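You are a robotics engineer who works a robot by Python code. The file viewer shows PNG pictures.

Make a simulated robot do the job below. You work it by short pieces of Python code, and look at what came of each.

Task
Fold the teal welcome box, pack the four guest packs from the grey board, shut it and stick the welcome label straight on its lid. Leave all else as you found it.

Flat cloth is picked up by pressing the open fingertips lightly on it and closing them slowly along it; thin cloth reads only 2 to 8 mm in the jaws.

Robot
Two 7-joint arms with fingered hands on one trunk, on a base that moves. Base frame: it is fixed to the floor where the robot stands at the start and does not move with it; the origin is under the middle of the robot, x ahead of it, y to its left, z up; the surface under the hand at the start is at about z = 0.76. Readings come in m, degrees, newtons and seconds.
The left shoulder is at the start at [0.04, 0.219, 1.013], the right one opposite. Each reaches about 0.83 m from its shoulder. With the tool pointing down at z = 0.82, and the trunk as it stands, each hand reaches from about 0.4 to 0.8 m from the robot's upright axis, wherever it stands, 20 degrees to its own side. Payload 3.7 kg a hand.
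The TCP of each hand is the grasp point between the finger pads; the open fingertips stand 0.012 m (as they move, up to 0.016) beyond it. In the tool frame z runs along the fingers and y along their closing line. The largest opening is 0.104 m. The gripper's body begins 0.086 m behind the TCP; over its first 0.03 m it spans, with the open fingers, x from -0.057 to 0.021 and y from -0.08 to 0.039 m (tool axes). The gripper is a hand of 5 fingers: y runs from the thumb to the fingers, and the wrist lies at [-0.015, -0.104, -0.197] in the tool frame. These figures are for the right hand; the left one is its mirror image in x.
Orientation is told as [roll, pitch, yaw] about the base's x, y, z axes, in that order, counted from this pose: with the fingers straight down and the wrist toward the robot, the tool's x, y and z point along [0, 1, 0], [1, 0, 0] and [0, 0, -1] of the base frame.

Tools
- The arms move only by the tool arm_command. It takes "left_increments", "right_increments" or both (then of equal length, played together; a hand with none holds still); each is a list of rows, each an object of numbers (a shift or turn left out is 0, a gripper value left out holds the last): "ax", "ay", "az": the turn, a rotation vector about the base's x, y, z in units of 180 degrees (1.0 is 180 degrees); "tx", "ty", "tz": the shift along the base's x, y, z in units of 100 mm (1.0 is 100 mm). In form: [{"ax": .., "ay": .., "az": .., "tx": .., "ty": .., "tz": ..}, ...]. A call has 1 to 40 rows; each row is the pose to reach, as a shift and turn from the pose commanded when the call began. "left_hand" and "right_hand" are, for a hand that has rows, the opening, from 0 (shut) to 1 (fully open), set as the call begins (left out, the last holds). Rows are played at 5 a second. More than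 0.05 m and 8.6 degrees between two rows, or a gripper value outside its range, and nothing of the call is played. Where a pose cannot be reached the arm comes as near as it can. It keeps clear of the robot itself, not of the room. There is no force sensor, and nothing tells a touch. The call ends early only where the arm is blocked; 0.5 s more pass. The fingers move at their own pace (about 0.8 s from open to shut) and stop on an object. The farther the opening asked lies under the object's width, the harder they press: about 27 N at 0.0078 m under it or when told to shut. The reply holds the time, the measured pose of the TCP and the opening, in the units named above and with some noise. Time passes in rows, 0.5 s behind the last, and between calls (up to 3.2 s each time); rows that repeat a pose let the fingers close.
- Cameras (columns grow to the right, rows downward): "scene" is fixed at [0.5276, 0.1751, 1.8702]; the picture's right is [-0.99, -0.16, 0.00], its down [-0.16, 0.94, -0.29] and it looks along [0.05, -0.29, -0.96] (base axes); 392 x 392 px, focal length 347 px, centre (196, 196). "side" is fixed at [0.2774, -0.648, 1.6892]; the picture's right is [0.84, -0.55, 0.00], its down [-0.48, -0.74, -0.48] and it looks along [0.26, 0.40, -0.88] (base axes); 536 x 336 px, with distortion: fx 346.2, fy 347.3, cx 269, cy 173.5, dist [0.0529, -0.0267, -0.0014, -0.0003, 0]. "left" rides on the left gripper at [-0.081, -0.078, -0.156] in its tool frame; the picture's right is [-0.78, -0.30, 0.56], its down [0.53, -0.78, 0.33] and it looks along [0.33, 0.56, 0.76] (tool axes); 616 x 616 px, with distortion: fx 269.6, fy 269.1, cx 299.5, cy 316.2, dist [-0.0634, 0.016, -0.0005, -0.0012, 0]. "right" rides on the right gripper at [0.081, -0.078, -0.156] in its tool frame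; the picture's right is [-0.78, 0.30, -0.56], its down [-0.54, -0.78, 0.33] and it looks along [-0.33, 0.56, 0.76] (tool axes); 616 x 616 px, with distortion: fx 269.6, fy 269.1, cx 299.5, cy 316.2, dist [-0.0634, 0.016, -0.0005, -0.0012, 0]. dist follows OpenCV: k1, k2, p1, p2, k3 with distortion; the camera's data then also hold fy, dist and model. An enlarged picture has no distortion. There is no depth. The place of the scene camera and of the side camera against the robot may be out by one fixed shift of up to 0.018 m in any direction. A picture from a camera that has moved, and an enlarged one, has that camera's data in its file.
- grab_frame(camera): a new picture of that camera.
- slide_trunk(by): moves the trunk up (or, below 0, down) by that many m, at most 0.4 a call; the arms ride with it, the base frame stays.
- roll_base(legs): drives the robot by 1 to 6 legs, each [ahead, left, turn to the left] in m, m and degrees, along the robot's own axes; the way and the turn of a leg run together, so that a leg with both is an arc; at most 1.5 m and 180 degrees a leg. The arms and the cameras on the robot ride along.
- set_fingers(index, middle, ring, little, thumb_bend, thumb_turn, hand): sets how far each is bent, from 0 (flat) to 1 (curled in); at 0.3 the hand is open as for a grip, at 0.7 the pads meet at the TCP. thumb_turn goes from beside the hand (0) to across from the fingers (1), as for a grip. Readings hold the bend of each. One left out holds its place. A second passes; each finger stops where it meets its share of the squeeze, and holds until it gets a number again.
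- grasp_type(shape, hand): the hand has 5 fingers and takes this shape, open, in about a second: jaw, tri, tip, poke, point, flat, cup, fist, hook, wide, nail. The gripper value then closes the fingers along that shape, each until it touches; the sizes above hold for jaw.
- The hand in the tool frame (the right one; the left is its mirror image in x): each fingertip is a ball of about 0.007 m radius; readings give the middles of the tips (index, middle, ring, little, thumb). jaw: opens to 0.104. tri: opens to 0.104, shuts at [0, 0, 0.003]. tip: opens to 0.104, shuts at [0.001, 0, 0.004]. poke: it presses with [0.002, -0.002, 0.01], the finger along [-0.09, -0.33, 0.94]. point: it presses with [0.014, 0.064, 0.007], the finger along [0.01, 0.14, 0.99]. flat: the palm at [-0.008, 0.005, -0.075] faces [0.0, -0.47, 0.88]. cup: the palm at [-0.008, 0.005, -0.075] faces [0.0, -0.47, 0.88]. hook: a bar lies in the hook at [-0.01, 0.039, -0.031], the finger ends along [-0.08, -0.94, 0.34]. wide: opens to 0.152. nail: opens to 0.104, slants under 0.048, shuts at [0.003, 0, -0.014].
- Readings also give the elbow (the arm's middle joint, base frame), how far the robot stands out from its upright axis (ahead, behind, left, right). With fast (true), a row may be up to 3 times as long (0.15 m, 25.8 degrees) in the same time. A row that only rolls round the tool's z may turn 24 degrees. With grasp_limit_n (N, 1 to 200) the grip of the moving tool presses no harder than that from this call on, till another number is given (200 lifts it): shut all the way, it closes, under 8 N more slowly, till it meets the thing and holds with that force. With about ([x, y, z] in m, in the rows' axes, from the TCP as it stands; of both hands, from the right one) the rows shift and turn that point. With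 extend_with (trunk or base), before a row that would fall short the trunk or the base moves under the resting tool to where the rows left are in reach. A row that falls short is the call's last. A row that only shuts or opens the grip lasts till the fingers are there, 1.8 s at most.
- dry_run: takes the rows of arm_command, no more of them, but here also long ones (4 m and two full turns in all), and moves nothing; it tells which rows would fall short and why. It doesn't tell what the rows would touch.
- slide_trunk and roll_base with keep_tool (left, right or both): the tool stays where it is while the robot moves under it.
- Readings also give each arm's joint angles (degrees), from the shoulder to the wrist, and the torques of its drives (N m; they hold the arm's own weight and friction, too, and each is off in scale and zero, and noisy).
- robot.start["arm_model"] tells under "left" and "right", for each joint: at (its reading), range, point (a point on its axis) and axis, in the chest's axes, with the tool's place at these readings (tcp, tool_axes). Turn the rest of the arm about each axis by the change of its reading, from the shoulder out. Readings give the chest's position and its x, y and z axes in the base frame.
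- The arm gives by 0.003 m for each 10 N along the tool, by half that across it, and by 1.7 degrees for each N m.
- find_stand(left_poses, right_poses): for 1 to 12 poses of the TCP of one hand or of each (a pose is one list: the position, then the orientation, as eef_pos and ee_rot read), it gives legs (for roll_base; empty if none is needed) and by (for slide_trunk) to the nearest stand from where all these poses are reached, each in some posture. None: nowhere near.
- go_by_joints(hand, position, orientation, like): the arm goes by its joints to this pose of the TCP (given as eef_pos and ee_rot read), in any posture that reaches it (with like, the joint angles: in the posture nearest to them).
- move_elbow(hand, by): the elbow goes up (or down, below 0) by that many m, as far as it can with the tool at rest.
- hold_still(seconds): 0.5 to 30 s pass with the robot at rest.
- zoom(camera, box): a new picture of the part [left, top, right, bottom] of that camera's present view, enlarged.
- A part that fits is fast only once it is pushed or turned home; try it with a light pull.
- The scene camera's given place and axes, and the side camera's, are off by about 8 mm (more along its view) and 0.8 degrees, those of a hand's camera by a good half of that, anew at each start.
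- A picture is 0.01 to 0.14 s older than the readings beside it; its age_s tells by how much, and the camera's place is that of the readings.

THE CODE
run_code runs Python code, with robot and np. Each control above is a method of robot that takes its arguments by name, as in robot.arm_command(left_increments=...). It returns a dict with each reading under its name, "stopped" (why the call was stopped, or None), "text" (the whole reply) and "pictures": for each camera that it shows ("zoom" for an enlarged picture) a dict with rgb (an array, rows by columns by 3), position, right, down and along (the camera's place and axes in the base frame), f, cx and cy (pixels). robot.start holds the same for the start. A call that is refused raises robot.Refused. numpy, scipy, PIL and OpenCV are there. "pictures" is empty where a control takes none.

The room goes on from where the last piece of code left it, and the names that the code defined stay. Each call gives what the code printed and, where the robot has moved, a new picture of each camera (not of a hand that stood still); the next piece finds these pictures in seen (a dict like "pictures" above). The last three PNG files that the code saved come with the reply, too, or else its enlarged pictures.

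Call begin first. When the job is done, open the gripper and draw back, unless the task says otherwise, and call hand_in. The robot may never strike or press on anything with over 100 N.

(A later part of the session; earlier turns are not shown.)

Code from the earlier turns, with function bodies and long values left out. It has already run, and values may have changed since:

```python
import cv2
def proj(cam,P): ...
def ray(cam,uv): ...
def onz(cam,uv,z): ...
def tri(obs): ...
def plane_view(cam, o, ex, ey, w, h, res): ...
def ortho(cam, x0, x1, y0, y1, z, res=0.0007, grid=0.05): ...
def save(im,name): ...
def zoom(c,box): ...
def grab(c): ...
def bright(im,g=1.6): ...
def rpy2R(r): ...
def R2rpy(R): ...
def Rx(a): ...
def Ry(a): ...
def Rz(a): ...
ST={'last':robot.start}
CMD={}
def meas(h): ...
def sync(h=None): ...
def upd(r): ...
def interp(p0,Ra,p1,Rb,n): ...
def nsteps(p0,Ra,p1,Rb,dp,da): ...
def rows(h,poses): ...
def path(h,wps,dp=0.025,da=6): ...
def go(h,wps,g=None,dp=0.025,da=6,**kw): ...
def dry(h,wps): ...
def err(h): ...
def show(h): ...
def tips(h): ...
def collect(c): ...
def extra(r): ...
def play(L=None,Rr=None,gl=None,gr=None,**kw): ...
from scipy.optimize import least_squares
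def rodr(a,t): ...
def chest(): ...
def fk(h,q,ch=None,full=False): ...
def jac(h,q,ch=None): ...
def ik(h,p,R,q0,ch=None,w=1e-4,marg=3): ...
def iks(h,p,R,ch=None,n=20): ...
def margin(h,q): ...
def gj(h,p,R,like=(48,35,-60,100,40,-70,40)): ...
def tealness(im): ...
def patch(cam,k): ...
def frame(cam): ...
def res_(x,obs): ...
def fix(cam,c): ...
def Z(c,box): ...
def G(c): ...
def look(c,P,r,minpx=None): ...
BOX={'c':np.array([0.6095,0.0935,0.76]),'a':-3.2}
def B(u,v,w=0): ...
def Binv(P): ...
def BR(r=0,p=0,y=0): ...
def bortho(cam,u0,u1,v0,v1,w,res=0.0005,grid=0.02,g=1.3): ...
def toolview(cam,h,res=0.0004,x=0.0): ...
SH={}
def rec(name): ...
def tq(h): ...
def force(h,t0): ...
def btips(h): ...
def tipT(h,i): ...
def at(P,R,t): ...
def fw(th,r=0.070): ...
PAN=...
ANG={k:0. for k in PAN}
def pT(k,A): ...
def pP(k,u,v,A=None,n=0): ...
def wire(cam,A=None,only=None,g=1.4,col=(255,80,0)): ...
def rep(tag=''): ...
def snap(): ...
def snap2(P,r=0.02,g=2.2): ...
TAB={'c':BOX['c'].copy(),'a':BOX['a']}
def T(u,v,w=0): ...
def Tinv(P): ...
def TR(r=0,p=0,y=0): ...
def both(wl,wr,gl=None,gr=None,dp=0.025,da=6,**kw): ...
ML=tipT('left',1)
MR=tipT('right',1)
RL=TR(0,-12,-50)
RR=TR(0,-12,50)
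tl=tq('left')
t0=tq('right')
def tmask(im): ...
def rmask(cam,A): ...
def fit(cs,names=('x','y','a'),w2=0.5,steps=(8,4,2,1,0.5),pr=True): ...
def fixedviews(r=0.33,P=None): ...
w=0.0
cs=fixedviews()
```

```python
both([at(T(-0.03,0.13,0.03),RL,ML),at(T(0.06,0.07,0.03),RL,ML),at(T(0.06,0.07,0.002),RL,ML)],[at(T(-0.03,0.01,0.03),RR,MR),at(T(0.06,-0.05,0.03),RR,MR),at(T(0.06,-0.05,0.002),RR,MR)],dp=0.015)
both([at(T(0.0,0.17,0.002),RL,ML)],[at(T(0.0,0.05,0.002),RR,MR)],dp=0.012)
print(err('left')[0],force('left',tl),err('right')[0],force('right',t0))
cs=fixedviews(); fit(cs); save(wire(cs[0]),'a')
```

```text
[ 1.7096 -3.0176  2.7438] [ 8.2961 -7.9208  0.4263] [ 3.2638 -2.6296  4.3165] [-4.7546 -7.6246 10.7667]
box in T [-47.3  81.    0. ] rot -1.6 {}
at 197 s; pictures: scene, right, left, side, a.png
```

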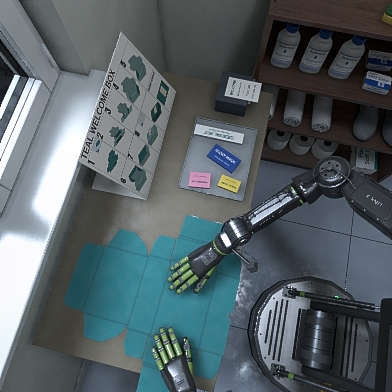

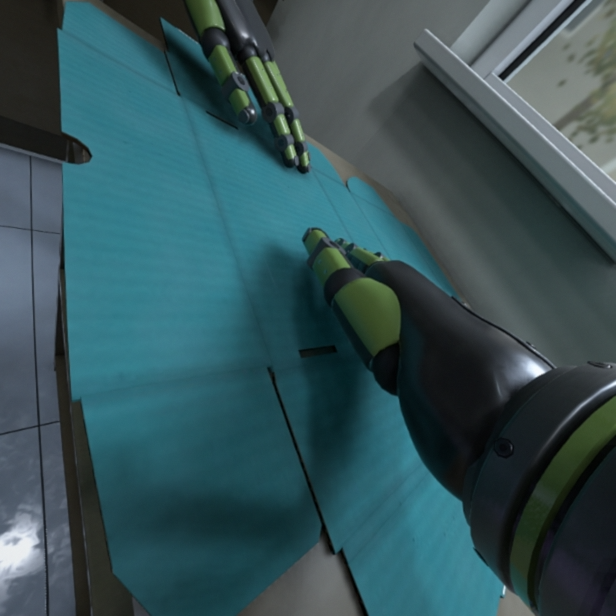

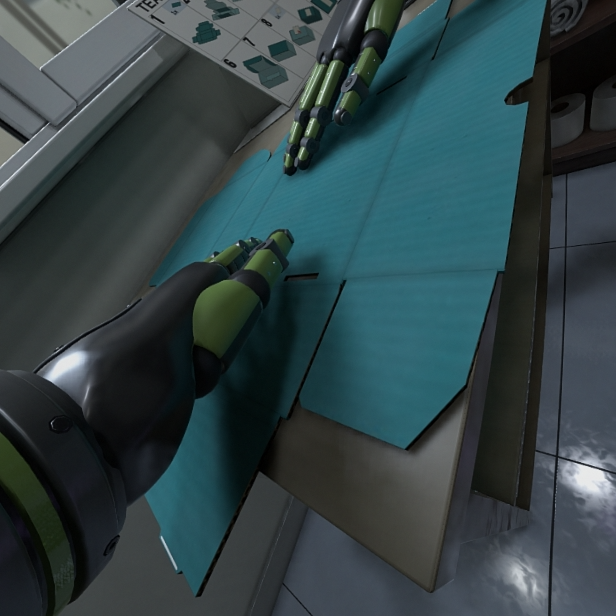

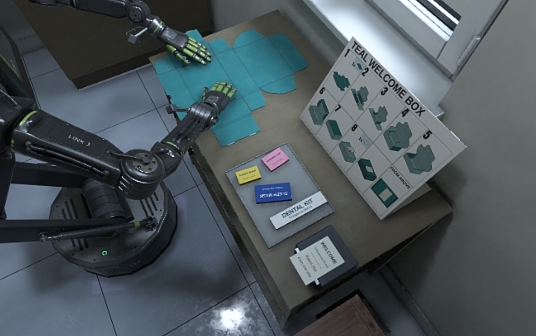

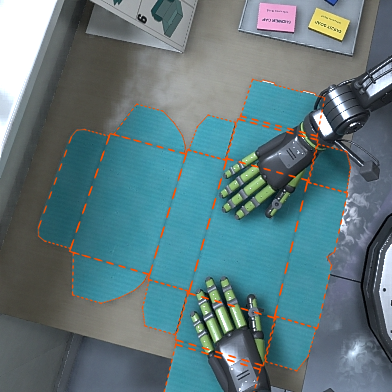

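```python
def stroke(pl,pr,d,w=0.002):
    pl=np.array(pl);pr=np.array(pr);d=np.array(d)
    both([(CMD['left'][0]+[0,0,0.028],None),at(T(*pl,0.03),RL,ML),at(T(*pl,w),RL,ML)],[(CMD['right'][0]+[0,0,0.028],None),at(T(*pr,0.03),RR,MR),at(T(*pr,w),RR,MR)],dp=0.018)
    both([at(T(*(pl+d),w),RL,ML)],[at(T(*(pr+d),w),RR,MR)],dp=0.012)
    cs=fixedviews(); fit(cs); return cs
cs=stroke((0.04,0.13),(0.04,0.01),(-0.04,0.12))
rem=np.array([-0.078,0.198])-Tinv(BOX['c'])[:2]; print(rem)
d=rem/0.47; d=d*min(1,0.13/d[1])
cs=stroke((0.03,0.13),(0.03,0.01),d); save(wire(cs[0]),'a'); save(wire(cs[1]),'b')
```

```text
box in T [-73.1 147.6   0. ] rot -0.85 {}
[-0.0049  0.0504]
box in T [-84.2 238.7   0. ] rot -0.35 {}
at 206 s; pictures: scene, right, left, side, a.png, b.png
```

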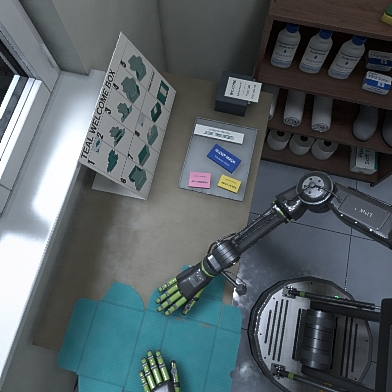

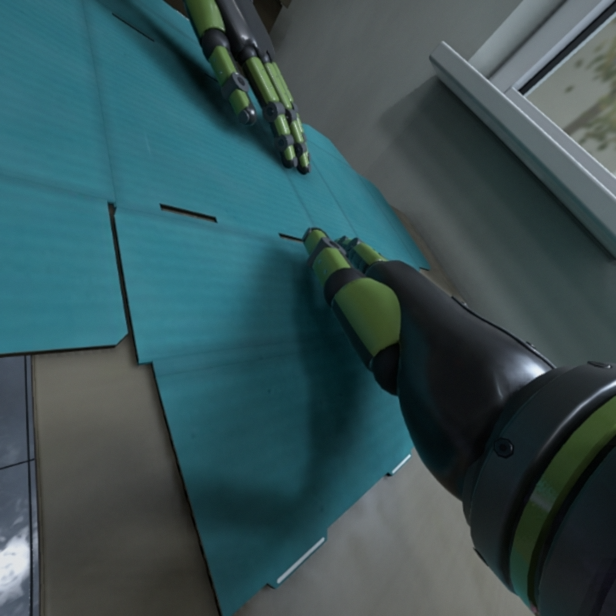

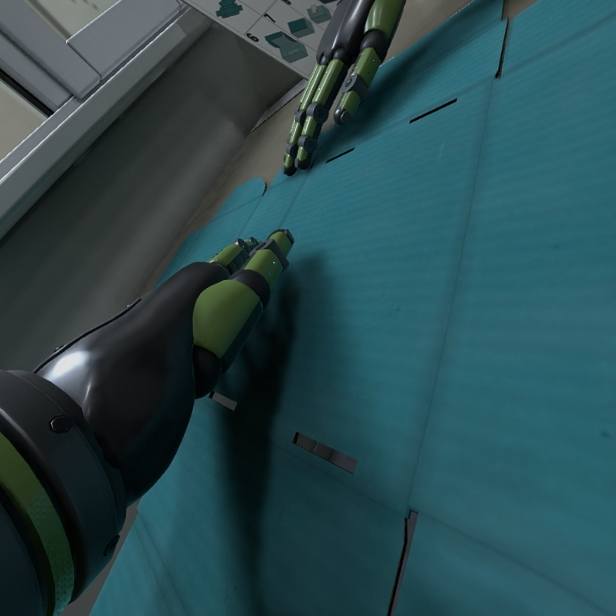

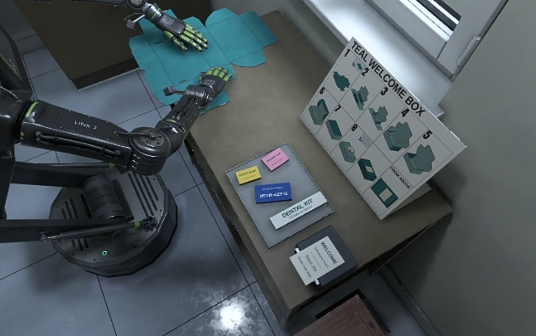

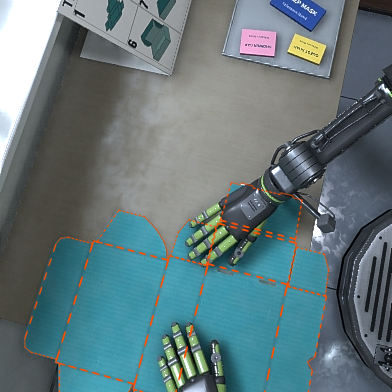

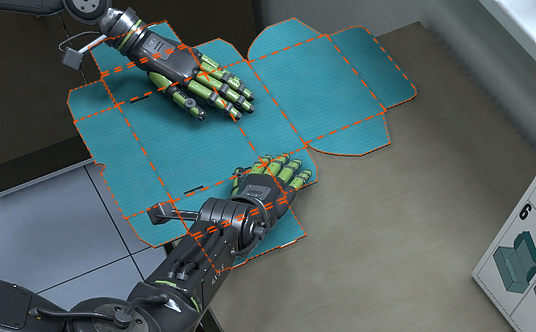

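```python
both([(CMD['left'][0]+[0,0,0.03],None),(T(-0.14,0.34,0.15),TR(0,0,-30))],[(CMD['right'][0]+[0,0,0.03],None),(T(-0.10,-0.04,0.15),TR(0,0,45))],dp=0.02)
r=upd(robot.roll_base(legs=[[-0.01,0.10,0]])); print(extra(r),r['robot x, y, heading']); sync()
upd(robot.grasp_type(shape='poke',hand='right')); upd(robot.grasp_type(shape='nail',hand='left')); go('left',[(None,None)]*5,g=0.44)
upd(robot.set_fingers(hand='left',index=0.93)); upd(robot.hold_still(seconds=1))
for h in('left','right'): print(ST['last'][h+'_fingertips'],ST['last'][h+'_bend'])
cs=[look('side',B(0.08,0,0),0.28),look('left',B(0.05,-0.05,0),0.2),look('right',B(0.05,0,0),0.25)]; fit(cs)
save(wire(cs[1]),'a');save(wire(cs[2]),'b')
```

```text
[] [0.0053, 0.3286, -2.9]
[[-0.0044, -0.0142, -0.0445], [0.0091, -0.0039, -0.0465], [0.0248, -0.0059, -0.0548], [0.037, -0.0079, -0.0623], [-0.0014, -0.032, -0.0148]] [0.93, 0.93, 0.95, 0.96, 0.39, 1.0]
[[0.0015, 0.0008, 0.0036], [-0.0087, -0.0043, -0.0472], [-0.0248, -0.0074, -0.0551], [-0.0373, -0.0077, -0.0624], [0.0063, -0.003, -0.041]] [0.71, 0.93, 0.95, 0.96, 1.0, 1.0]
box in T [-84.2 238.7   0. ] rot -0.35 {}
at 218 s; pictures: scene, right, left, side, a.png, b.png
```

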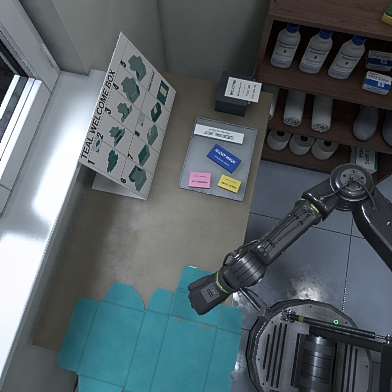

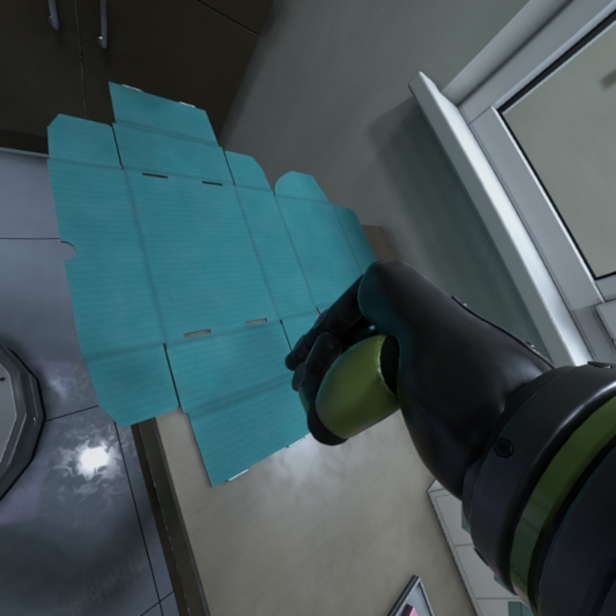

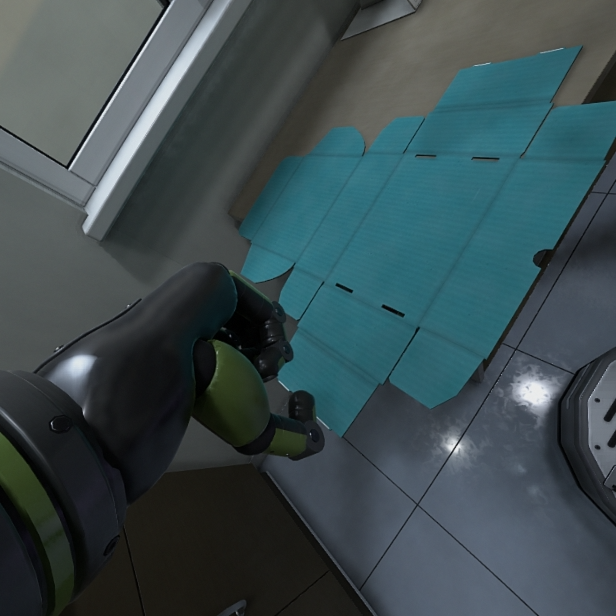

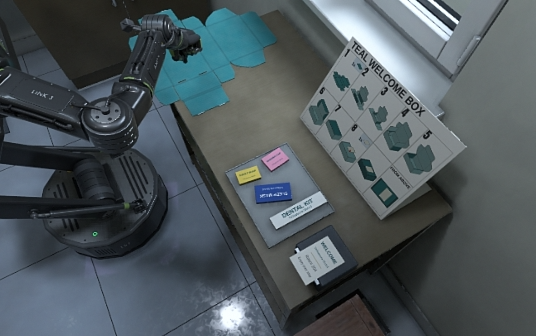

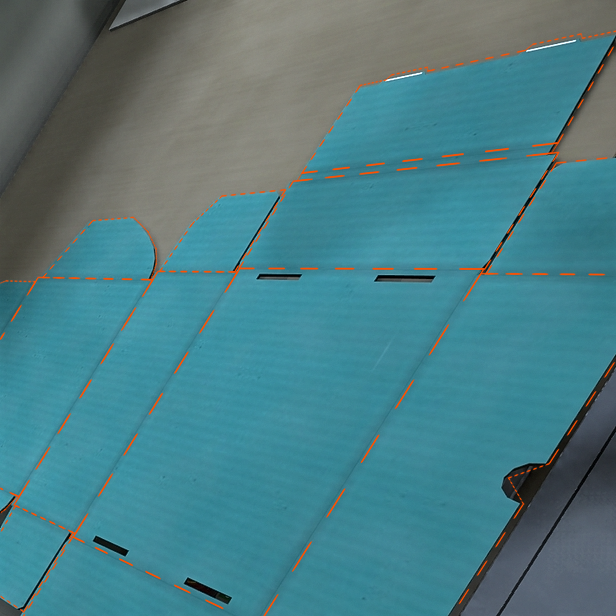

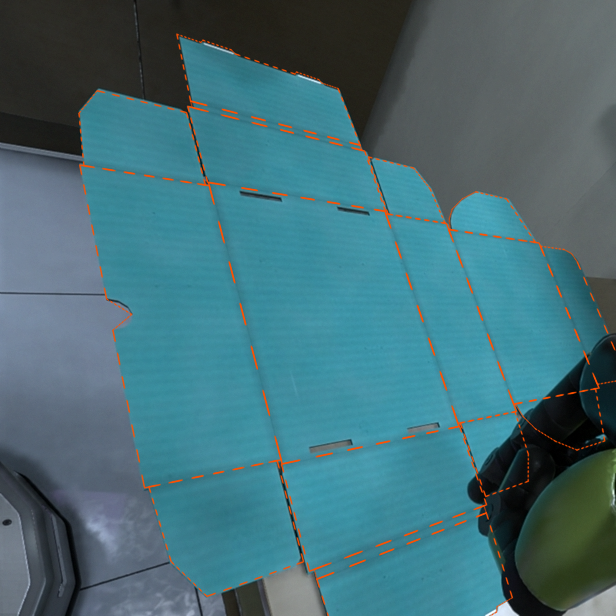

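```python
MCP=np.array([[0.008,0.034,-0.079],[-0.011,0.038,-0.079],[-0.028,0.035,-0.081],[-0.043,0.028,-0.086]])
LEN=np.array([[0.043,0.027,0.019],[0.046,0.028,0.019],[0.043,0.027,0.019],[0.036,0.022,0.018]])
def chain(base,tip,L,bulge,k=(1,0.85)):
    d=tip-base; D=np.linalg.norm(d); e=d/D; n=bulge-e*(bulge@e); n/=np.linalg.norm(n)
    best=None
    for a in np.radians(np.arange(0,112,1.5)):
        th=np.array([0,a*k[0],a*(k[0]+k[1])]); P=np.cumsum(np.c_[L*np.cos(th),-L*np.sin(th)],0)
        er=abs(np.linalg.norm(P[-1])-D)
        if best is None or er<best[0]: best=(er,P)
    P=best[1]; ang=np.arctan2(P[-1,1],P[-1,0]); c,s=np.cos(-ang),np.sin(-ang); P=P@np.array([[c,s],[-s,c]])*D/np.linalg.norm(P[-1])
    return [base]+[base+p[0]*e+p[1]*n for p in P]
def hmodel(h,tp=None):
    tp=np.array(ST['last'][h+'_fingertips'] if tp is None else tp,float).copy()
    if h=='left': tp[:,0]*=-1
    S=[];N=[]
    def cap(a,b,ra,rb,name,st=0.005):
        a=np.array(a);b=np.array(b); n=max(2,int(np.linalg.norm(b-a)/st)+1)
        for t in np.linspace(0,1,n): S.append([*(a+(b-a)*t),ra+(rb-ra)*t]); N.append(name)
    for i,nm in enumerate(['index','middle','ring','little']):
        d=tp[i]-MCP[i]; P=chain(MCP[i],tp[i],LEN[i],np.array([0,d[2],-d[1]]))
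        cap(P[0],P[1],0.010,0.009,nm+'1');cap(P[1],P[2],0.009,0.0085,nm+'2');cap(P[2],P[3],0.0085,0.007,nm+'3')
        cap(MCP[i]+[0,-0.004,-0.002],[-0.015+(MCP[i][0]+0.017)*0.45,-0.04,-0.117],0.013,0.021,'palm',0.008)
    P=chain(np.array([0.004,-0.025,-0.092]),tp[4],np.array([0.046,0.034,0.024]),np.array([0.15,-1,0.5]),(0.7,1.1))
    cap(P[0],P[1],0.018,0.011,'thumb1');cap(P[1],P[2],0.010,0.0095,'thumb2');cap(P[2],P[3],0.0095,0.0072,'thumb3')
    cap([-0.015,-0.058,-0.137],[-0.015,-0.104,-0.197],0.031,0.042,'wrist',0.012)
    cap([0.083,-0.083,-0.163],[0.088,-0.09,-0.172],0.026,0.026,'cam',0.01);cap([0.085,-0.09,-0.17],[0.01,-0.085,-0.17],0.01,0.01,'stalk',0.012)
    S=np.array(S)
    if h=='left': S[:,0]*=-1
    return S,np.array(N)
def hworld(m,pose): S,N=m; return np.c_[pose[0]+S[:,:3]@pose[1].T,S[:,3]],N
def pdist(k,A,C):
    R,t=pT(k,A); Q=(((C-BOX['c'])@Rz(BOX['a']))-t)@R; poly=np.array(PAN[k][3])/1000; q=Q[:,:2]
    dm=np.full(len(q),9.); ins=np.zeros(len(q),bool)
    for a,b in zip(poly,np.roll(poly,-1,0)):
        e=b-a; s=np.clip((q-a)@e/(e@e),0,1); dm=np.minimum(dm,np.linalg.norm(q-a-s[:,None]*e,axis=1))
        if a[1]!=b[1]: ins^=((a[1]>q[:,1])!=(b[1]>q[:,1]))&(q[:,0]<(b[0]-a[0])*(q[:,1]-a[1])/(b[1]-a[1])+a[0])
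    return np.hypot(np.where(ins,0,dm),Q[:,2]+0.001)-0.001
def clear(m,pose,A=None,lim=0.006,other=None):
    A={**ANG,**(A or {})}; W,N=hworld(m,pose); out={}
    for k in PAN:
        d=pdist(k,A,W[:,:3])-W[:,3]; i=d.argmin()
        if d[i]<lim: out[k]=(str(N[i]),round(d[i]*1000,1))
    Q=(W[:,:3]-TAB['c'])@Rz(TAB['a']); dd=np.maximum(np.maximum(np.array([-0.186,-0.75,-0.06])-Q,Q-np.array([0.361,0.296,0.0])),0); d=np.linalg.norm(dd,axis=1)-W[:,3]; i=d.argmin()
    if d[i]<lim: out['TABLE']=(str(N[i]),round(d[i]*1000,1))
    if other is not None:
        W2,N2=hworld(*other); D=np.linalg.norm(W[:,None,:3]-W2[None,:,:3],axis=2)-W[:,3:4]-W2[None,:,3]; i,j=np.unravel_index(D.argmin(),D.shape)
        if D[i,j]<0.025: out['HAND']=(str(N[i]),str(N2[j]),round(D[i,j]*1000,1))
    return out
ims=[]
for nm in ('nail0.46','jaw1','jaw0.0','pokeNone','pointNone','flatNone'):
    im,tp,b,cam,pose=SH[nm]; im=bright(cam['rgb'],1.8); W,N=hworld(hmodel('right',tp),pose)
    for s_ in W[::2]:
        uv=proj(cam,s_[:3]); cv2.circle(im,(int(uv[0]),int(uv[1])),int(s_[3]*cam['f']/((s_[:3]-cam['position'])@cam['along'])),(255,80,0),1)
    ims.append(cv2.resize(im,(450,450)))
save(np.vstack([np.hstack(ims[:3]),np.hstack(ims[3:])]),'a')
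```

```text
at 218 s; pictures: a.png
```

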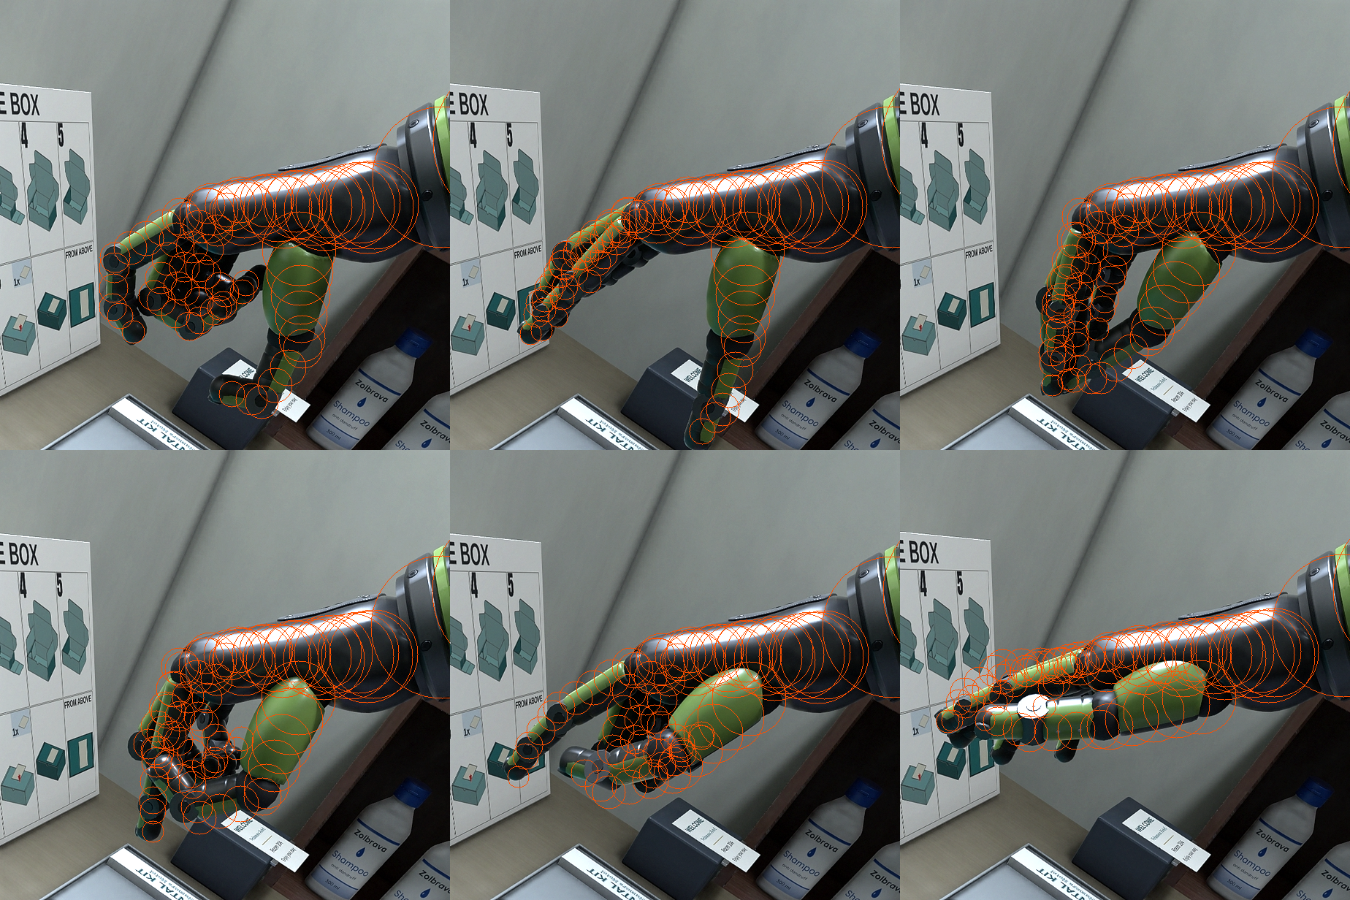

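```python
LEN=LEN/LEN.sum(1)[:,None]*np.array([0.0845,0.0912,0.0855,0.071])[:,None]
mL=hmodel('left');mR=hmodel('right'); TH=tipT('left',4); IX=tipT('right',0)
hold=at(B(0.02,-0.035,0.011),BR(0,0,70),IX)
print(clear(mR,hold,{'front':130}))
def fwp(a,r=0.066,v=0.06):
    P=pP('front',-74.5-r*1000,v*1000,{'front':a},n=-2-7.5); return at(P,BR(0,np.interp(a,[0,60,130],[-25,-10,0]),-15),TH)
for a in (0,15,30,60,90,110,130): print(a,clear(mL,fwp(a),{'front':a},other=(mR,hold)))
pre=[(fwp(0)[0]+Rz(BOX['a'])@[-0.04,0,0.05],fwp(0)[1]),(fwp(0)[0]+Rz(BOX['a'])@[-0.04,0,-0.008],fwp(0)[1]),(fwp(0)[0]+[0,0,-0.008],fwp(0)[1])]
for p in pre: print(clear(mL,p))
print(dry('left',pre+[fwp(a) for a in range(0,131,15)]))
print(dry('right',[hold]))
```

```text
{'base': ('index3', np.float64(2.0)), 'TABLE': ('index3', np.float64(4.0))}
0 {'front': ('thumb3', np.float64(0.2))}
15 {'front': ('thumb3', np.float64(0.3))}
30 {'front': ('thumb3', np.float64(0.3))}
60 {'front': ('thumb3', np.float64(0.3))}
90 {'front': ('thumb3', np.float64(0.3))}
110 {'front': ('thumb3', np.float64(0.3))}
130 {'front': ('thumb3', np.float64(0.3)), 'HAND': ('index1', 'index1', np.float64(22.3))}
{}
{'front': ('middle2', np.float64(5.0))}
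{'front': ('index2', np.float64(3.8))}
every row is in reach
left fingertips at the last pose, as now bent (base frame): [[0.507, 0.391, 0.855], [0.521, 0.4, 0.857], [0.523, 0.416, 0.865], [0.526, 0.428, 0.872], [0.493, 0.399, 0.825]]
every row is in reach
right fingertips at the last pose, as now bent (base frame): [[0.555, 0.301, 0.771], [0.563, 0.292, 0.821], [0.577, 0.283, 0.829], [0.587, 0.277, 0.836], [0.55, 0.299, 0.815]]
at 218 s; pictures: scene, side
```

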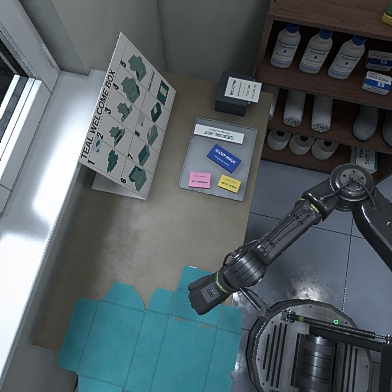

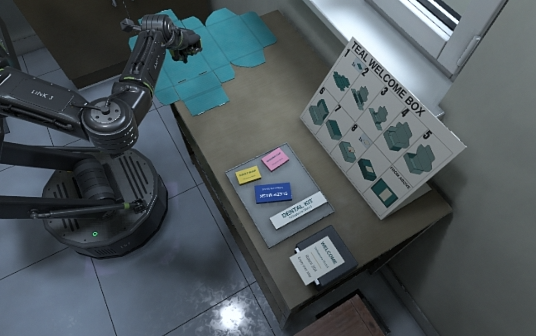

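```python
def holdp(u,v,w,R): return at(B(u,v,w),R,tipT('right',0))
RH=BR(0,0,70)
print(clear(mR,holdp(0.0,-0.03,0.011,RH),{'front':120}))
go('right',[holdp(0.0,-0.03,0.08,RH),holdp(0.0,-0.03,0.02,RH)]); upd(robot.hold_still(seconds=0.5)); t0=tq('right')
go('right',[holdp(0.0,-0.03,0.005,RH)],dp=0.005); print(err('right')[0],force('right',t0),btips('right')[0],ST['last']['right_bend'])
f0=fwp(0,0.063)
pre=[(f0[0]+Rz(BOX['a'])@[-0.04,0,0.05],f0[1]),(f0[0]+Rz(BOX['a'])@[-0.04,0,-0.006],f0[1]),(f0[0]+[0,0,-0.006],f0[1])]
go('left',pre[:2]); go('left',pre[2:],dp=0.01); show('left'); tl=tq('left'); print(btips('left')[4])
save(wire(look('right',B(-0.12,0.05,0.0),0.1)),'a')
go('left',[fwp(a,0.063) for a in range(0,46,5)],dp=0.01); print(err('left')[0],force('left',tl),btips('left')[4])
save(wire(look('right',B(-0.1,0.03,0.03),0.13),{'front':45}),'b')
```

```text
{'base': ('index3', np.float64(2.0)), 'front': ('thumb1', np.float64(5.0)), 'TABLE': ('index3', np.float64(4.0))}
[1.9214 3.8215 4.6   ] [-0.9419  0.4789  9.485 ] [ -0.  -28.1  11.4] [0.71, 0.93, 0.95, 0.96, 1.0, 1.0]
left pos [0.438, 0.3947, 0.7479] rot [0.2, -25.0, -18.4] err mm [-0.1 -0.7  1.3] deg [ 0.2 -0.1  0.2] open 0.02 bend [0.93, 0.93, 0.95, 0.96, 0.39, 1.0] q [13.8, 38.5, -59.9, 115.2, -24.5, -51.1, 68.0]
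[-137.6   59.2  -12.2]
[-0.2205 -1.4455 -1.0603] [-6.7652  2.6754 -3.206 ] [-125.9   58.9   37.6]
at 229 s; pictures: scene, right, left, side, a.png, b.png
```

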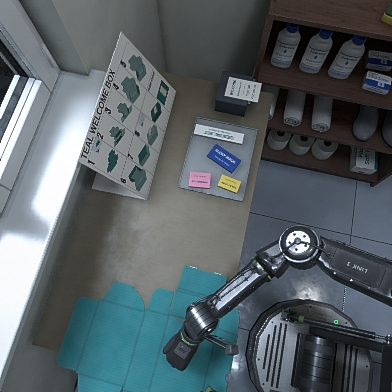

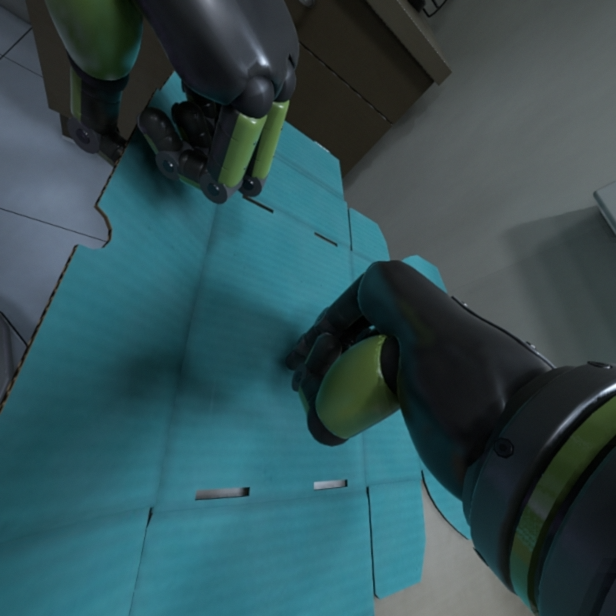

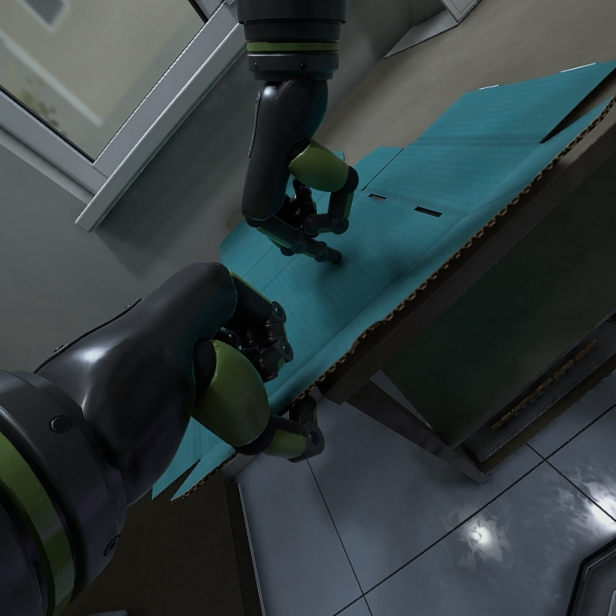

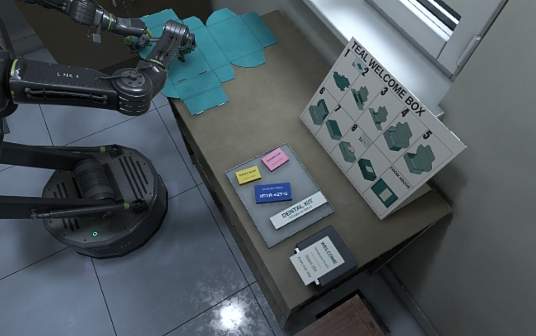

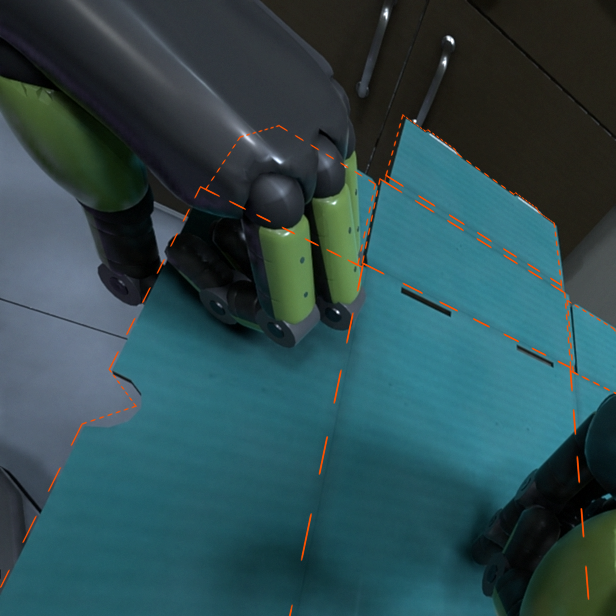

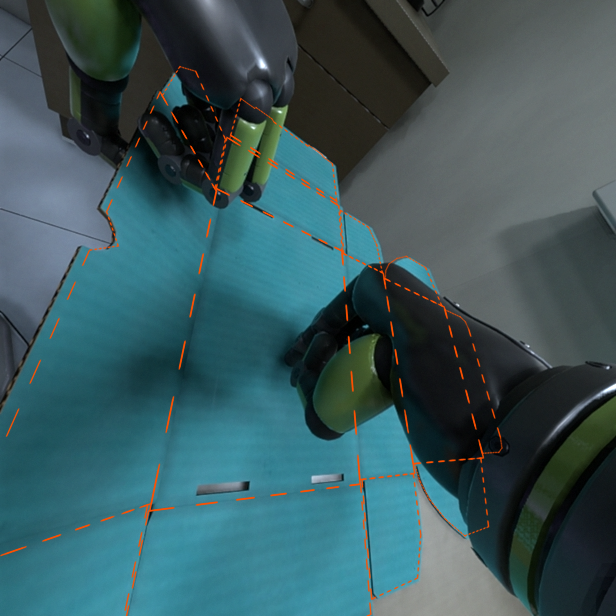

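```python
go('left',[fwp(a,0.063) for a in range(50,91,5)],dp=0.01); print(err('left')[0],force('left',tl),btips('left')[4],ST['last']['left_bend'])
ANG['front']=90; cs=[look('left',B(-0.06,-0.05,0.03),0.13),look('side',B(0,0,0.03),0.2)]; fit(cs,['front']); save(wire(cs[0]),'a')
go('left',[fwp(a,0.063) for a in range(85,29,-5)],dp=0.01)
ANG['front']=60; cs=[look('left',B(-0.06,-0.05,0.03),0.13),look('side',B(0,0,0.03),0.2),look('right',B(-0.1,0.03,0.03),0.13)]; fit(cs,['front']); save(wire(cs[0]),'b');save(wire(cs[2]),'c')
```

```text
[-1.1863 -0.8685  0.9403] [-13.0935   4.8296  -1.3631] [-85.3  59.5  64.6] [0.93, 0.93, 0.95, 0.96, 0.38, 1.0]
box in T [-84.2 238.7   0. ] rot -0.35 {'front': 122}
box in T [-84.2 238.7   0. ] rot -0.35 {'front': 46}
at 235 s; pictures: scene, left, side, a.png, b.png, c.png
```

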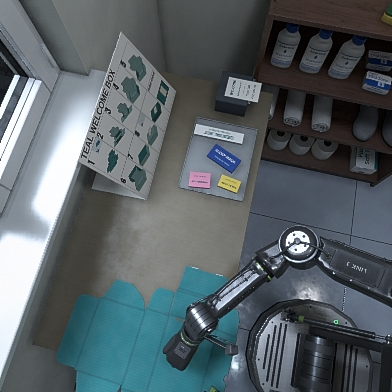

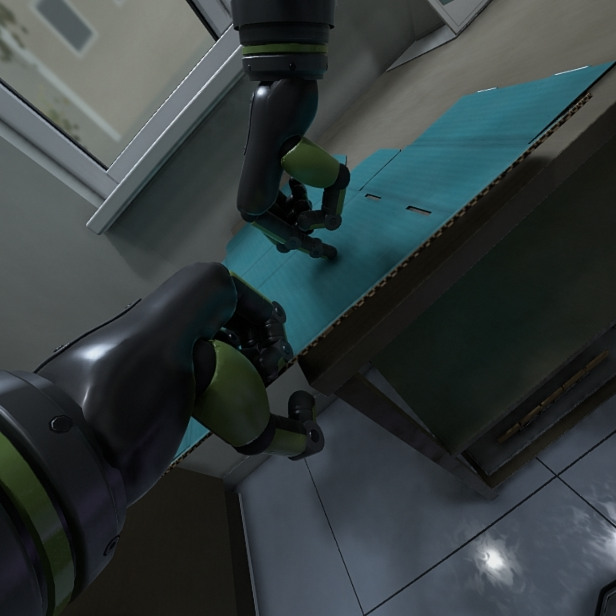

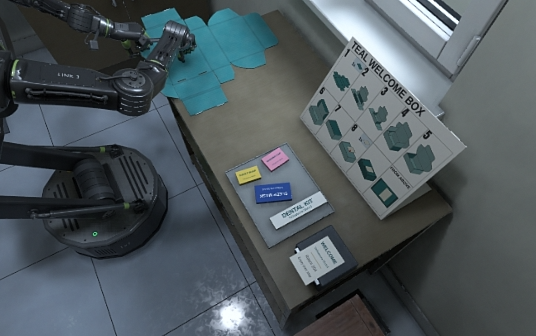

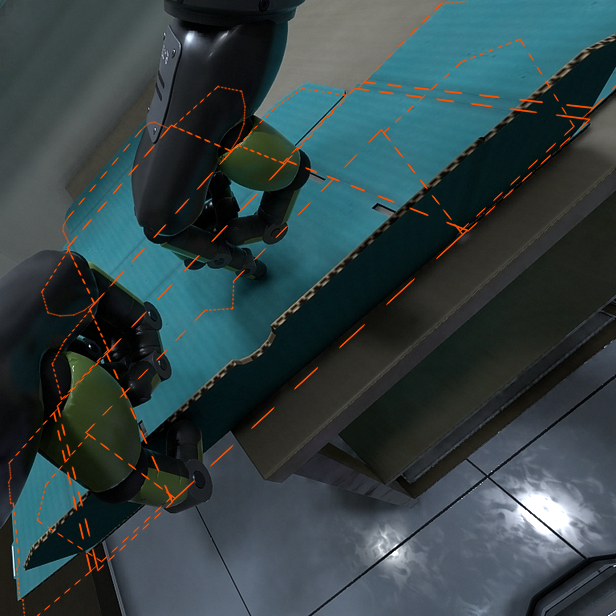

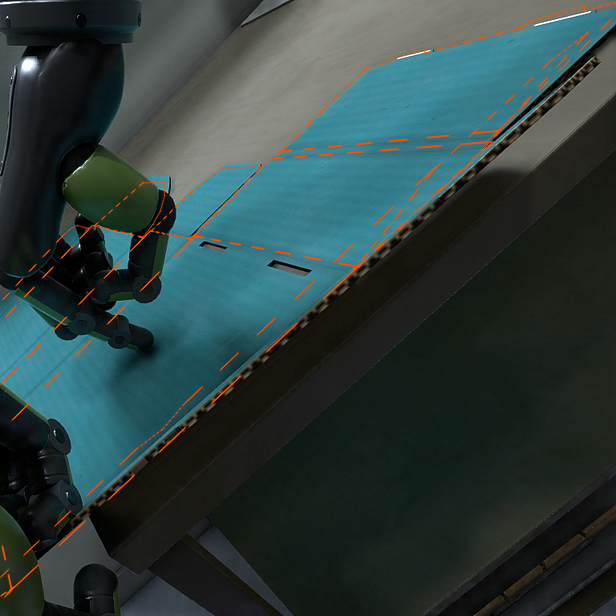

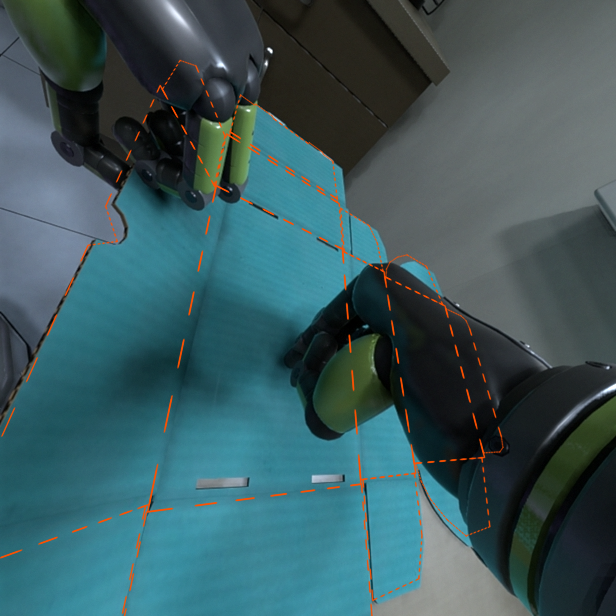

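```python
go('left',[fwp(a,0.063) for a in (40,50)],dp=0.01)
p,R=CMD['left']; go('left',[(p+Rz(BOX['a'])@[-0.02,0,0.025],R),(p+Rz(BOX['a'])@[-0.03,0.04,0.10],BR(0,0,-30))],dp=0.015)
cs=[look('left',B(-0.06,-0.02,0.03),0.15),look('right',B(-0.06,0.03,0.03),0.16)]
save(wire(cs[0]),'b');save(wire(cs[1]),'c')
```

```text
at 238 s; pictures: scene, left, side, b.png, c.png
```

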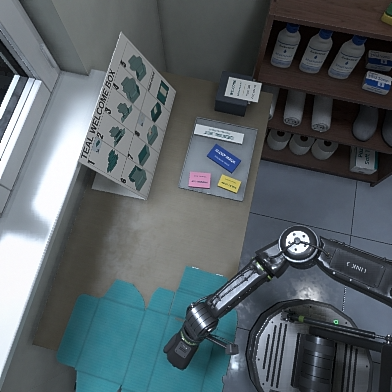

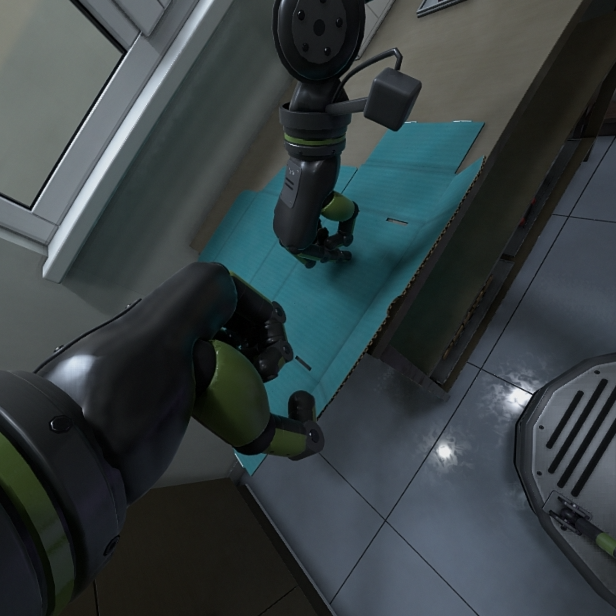

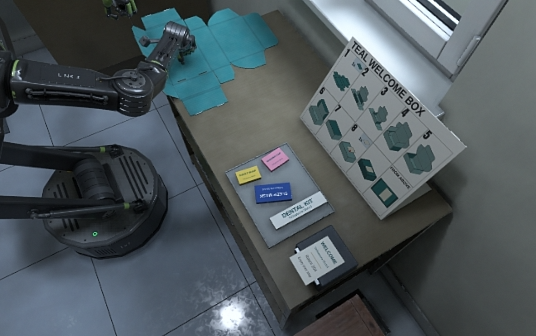

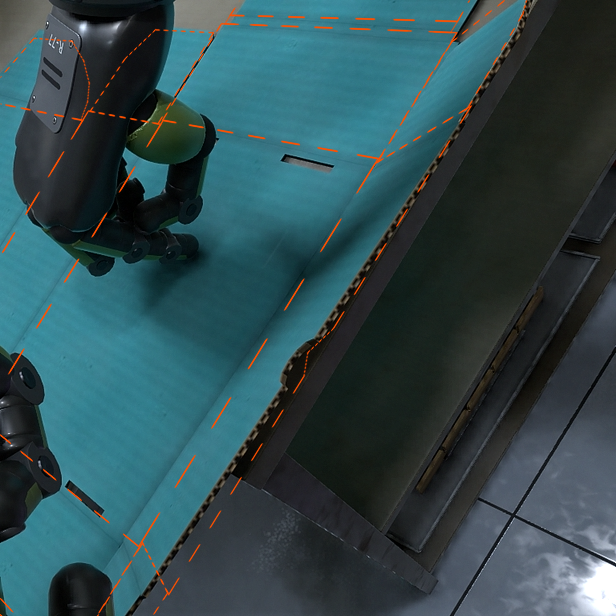

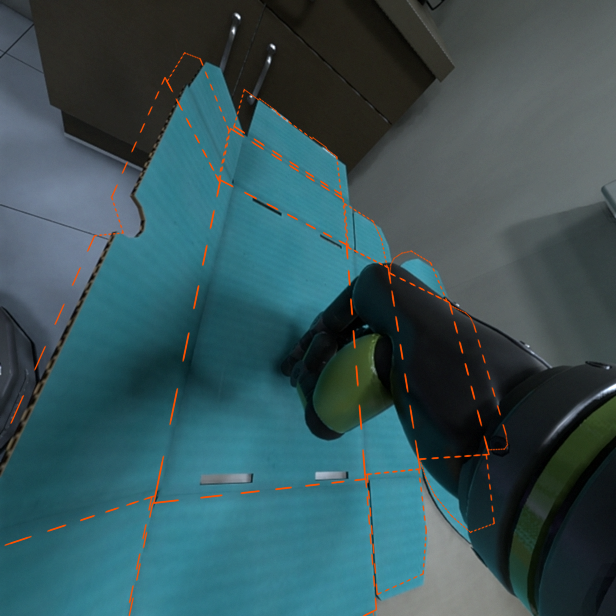

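```python
def solve(picks,names):
    def put(x):
        for n,v in zip(names,x):
            if n=='x': BOX['c'][0]=v/1000
            elif n=='y': BOX['c'][1]=v/1000
            elif n=='a': BOX['a']=v
            else: ANG[n]=v
    x0=np.array([BOX['c'][0]*1000 if n=='x' else BOX['c'][1]*1000 if n=='y' else BOX['a'] if n=='a' else ANG[n] for n in names],float)
    def f(x):
        put(x); out=[]
        for cam,k,uv,px in picks:
            P=pP(k,*uv); out.append((proj(cam,P)-px)*((P-cam['position'])@cam['along'])/cam['f']*1000)
        return np.r_[np.concatenate(out),(x-x0)*0.003]
    s=least_squares(f,x0,loss='soft_l1',diff_step=None,x_scale=1.0); put(s.x)
    print('box in T',(Tinv(BOX['c'])*1000).round(1),'rot',round(BOX['a']-TAB['a'],2),{n:round(float(ANG[n]),1) for n in names if n in ANG},'res mm',np.linalg.norm(s.fun[:2*len(picks)].reshape(-1,2),axis=1).round(1))
SL={'RN':(-39.5,-110),'RF':(39.5,-110),'LN':(-39.5,110),'LF':(39.5,110)}
b,c=cs
solve([(c,'base',SL['RN'],(226,479)),(c,'base',SL['RF'],(331,475)),(c,'base',SL['LN'],(267,206)),(c,'base',SL['LF'],(331,241)),(b,'base',SL['RN'],(307,162)),(b,'base',SL['LN'],(84,498)),
(c,'front',(-147.5,11),(137,197)),(c,'front',(-147.5,-11),(114,235)),(b,'front',(-147.5,-11),(317,338)),(b,'front',(-147.5,11),(280,392))],['x','y','a','front'])
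save(wire(cs[0]),'b');save(wire(cs[1]),'c')
```

```text
box in T [-78.5 239.5   0. ] rot -2.95 {'front': 45.7} res mm [1.3 0.5 0.7 0.5 0.4 1.7 2.9 2.6 1.4 3.2]
at 238 s; pictures: b.png, c.png
```

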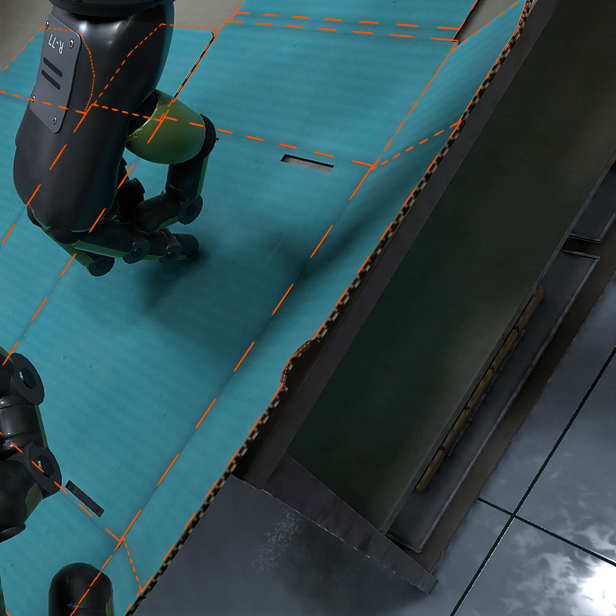

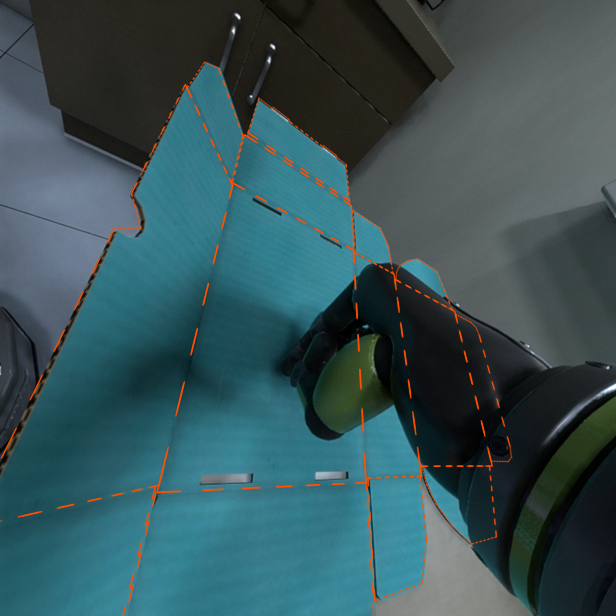

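```python
go('right',[(CMD['right'][0]+[0,-0.03,0.07],None)])
upd(robot.grasp_type(shape='point',hand='right')); upd(robot.hold_still(seconds=1)); print(ST['last']['right_fingertips'])
mR=hmodel('right')
def clear2(*a,**k): return {x:(y[:-1],float(y[-1])) for x,y in clear(*a,**k).items()}
RH=BR(0,0,80); hold=holdp(0.025,-0.01,0.009,RH)
print(clear2(mR,hold,{'front':140},lim=0.012))
def fwp(a,r=0.063,v=0.05):
    P=pP('front',-74.5-r*1000,v*1000,{'front':a},n=-2-7.5); return at(P,BR(0,np.interp(a,[0,60,130],[-25,-15,-15]),-10),TH)
for a in (40,60,90,110,130,145): print(a,clear2(mL,fwp(a),{'front':a},other=(mR,hold)))
print(dry('right',[hold])[:60])
```

```text
[[0.0143, 0.0618, 0.0003], [-0.0101, -0.007, -0.0575], [-0.0245, -0.0098, -0.0633], [-0.0369, -0.0096, -0.0672], [0.0184, 0.0307, -0.0273]]
{'base': (('index3',), 0.0), 'TABLE': (('index3',), 2.0)}
40 {'front': (('thumb3',), 0.3)}
60 {'front': (('thumb3',), 0.3)}
90 {'front': (('thumb3',), 0.3)}
110 {'front': (('thumb3',), 0.3)}
130 {'front': (('thumb3',), 0.3)}
145 {'front': (('thumb3',), 0.3)}
every row is in reach
right fingertips at the last pose, as
at 242 s; pictures: scene, right, side
```

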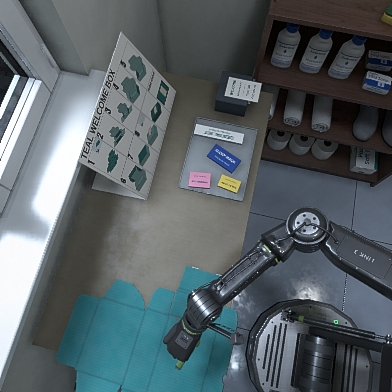

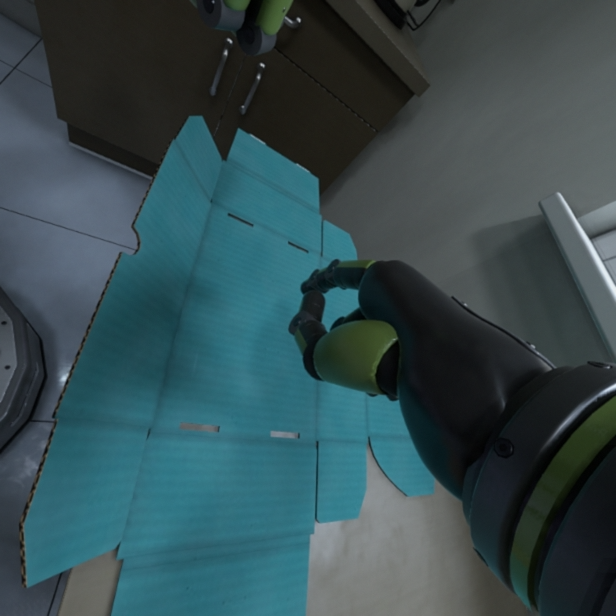

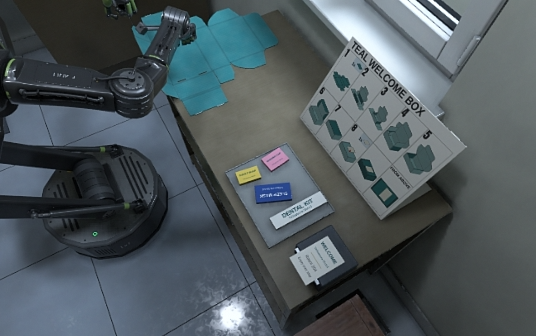

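```python
def press(h,P,R,t,F=14,d=(0,0,-1),start=0.012,step=0.003,mx=0.016):
    d=np.array(d,float); P=np.array(P,float)
    go(h,[at(P-d*start,R,t)],dp=0.015); upd(robot.hold_still(seconds=0.5)); ta=tq(h); s=0.002
    while True:
        go(h,[at(P+d*s,R,t)],dp=0.006); f=force(h,ta)
        if -f@d>=F or s>=mx: break
        s=min(mx,s+max(0.002,min(0.006,(F+f@d)/2200)))
    print('press',h,'depth',round(s,4),'F',f.round(1),'tip',btips(h)[0],ST['last'][h+'_bend']); return f
IX=tipT('right',0)
go('right',[holdp(0.025,-0.01,0.06,RH)]); press('right',B(0.025,-0.01,0.009),RH,IX,14)
f0=fwp(42)
go('left',[(f0[0]+Rz(BOX['a'])@[-0.035,0,0.05],f0[1]),(f0[0]+Rz(BOX['a'])@[-0.025,0,0.0],f0[1]),f0],dp=0.015)
go('left',[fwp(a,v=0.04) for a in range(50,131,8)],dp=0.01); print(err('left')[0],btips('left')[4],btips('right')[0])
save(wire(look('right',B(-0.04,0.0,0.03),0.15),{'front':130}),'a')
go('left',[fwp(120,0.064,0.04),fwp(105,0.066,0.04),fwp(90,0.07,0.04),fwp(80,0.085,0.04)],dp=0.01)
p,R=CMD['left']; go('left',[(p+Rz(BOX['a'])@[-0.04,0.04,0.07],BR(0,0,-30))],dp=0.015)
ANG['front']=90; cs=[look('left',B(-0.06,-0.02,0.03),0.15),look('right',B(-0.04,0.0,0.03),0.16)]
save(wire(cs[0]),'b');save(wire(cs[1]),'c')
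```

```text
press right depth 0.0125 F [-1.6 -4.7 16.5] tip [26.  -8.4  8.1] [0.28, 1.0, 1.0, 1.0, 0.99, 0.87]
[-0.5376 -3.727   1.6462] [-41.2  37.   57.6] [27.3 -7.4  6.8]
at 257 s; pictures: scene, right, left, side, a.png, b.png, c.png
```

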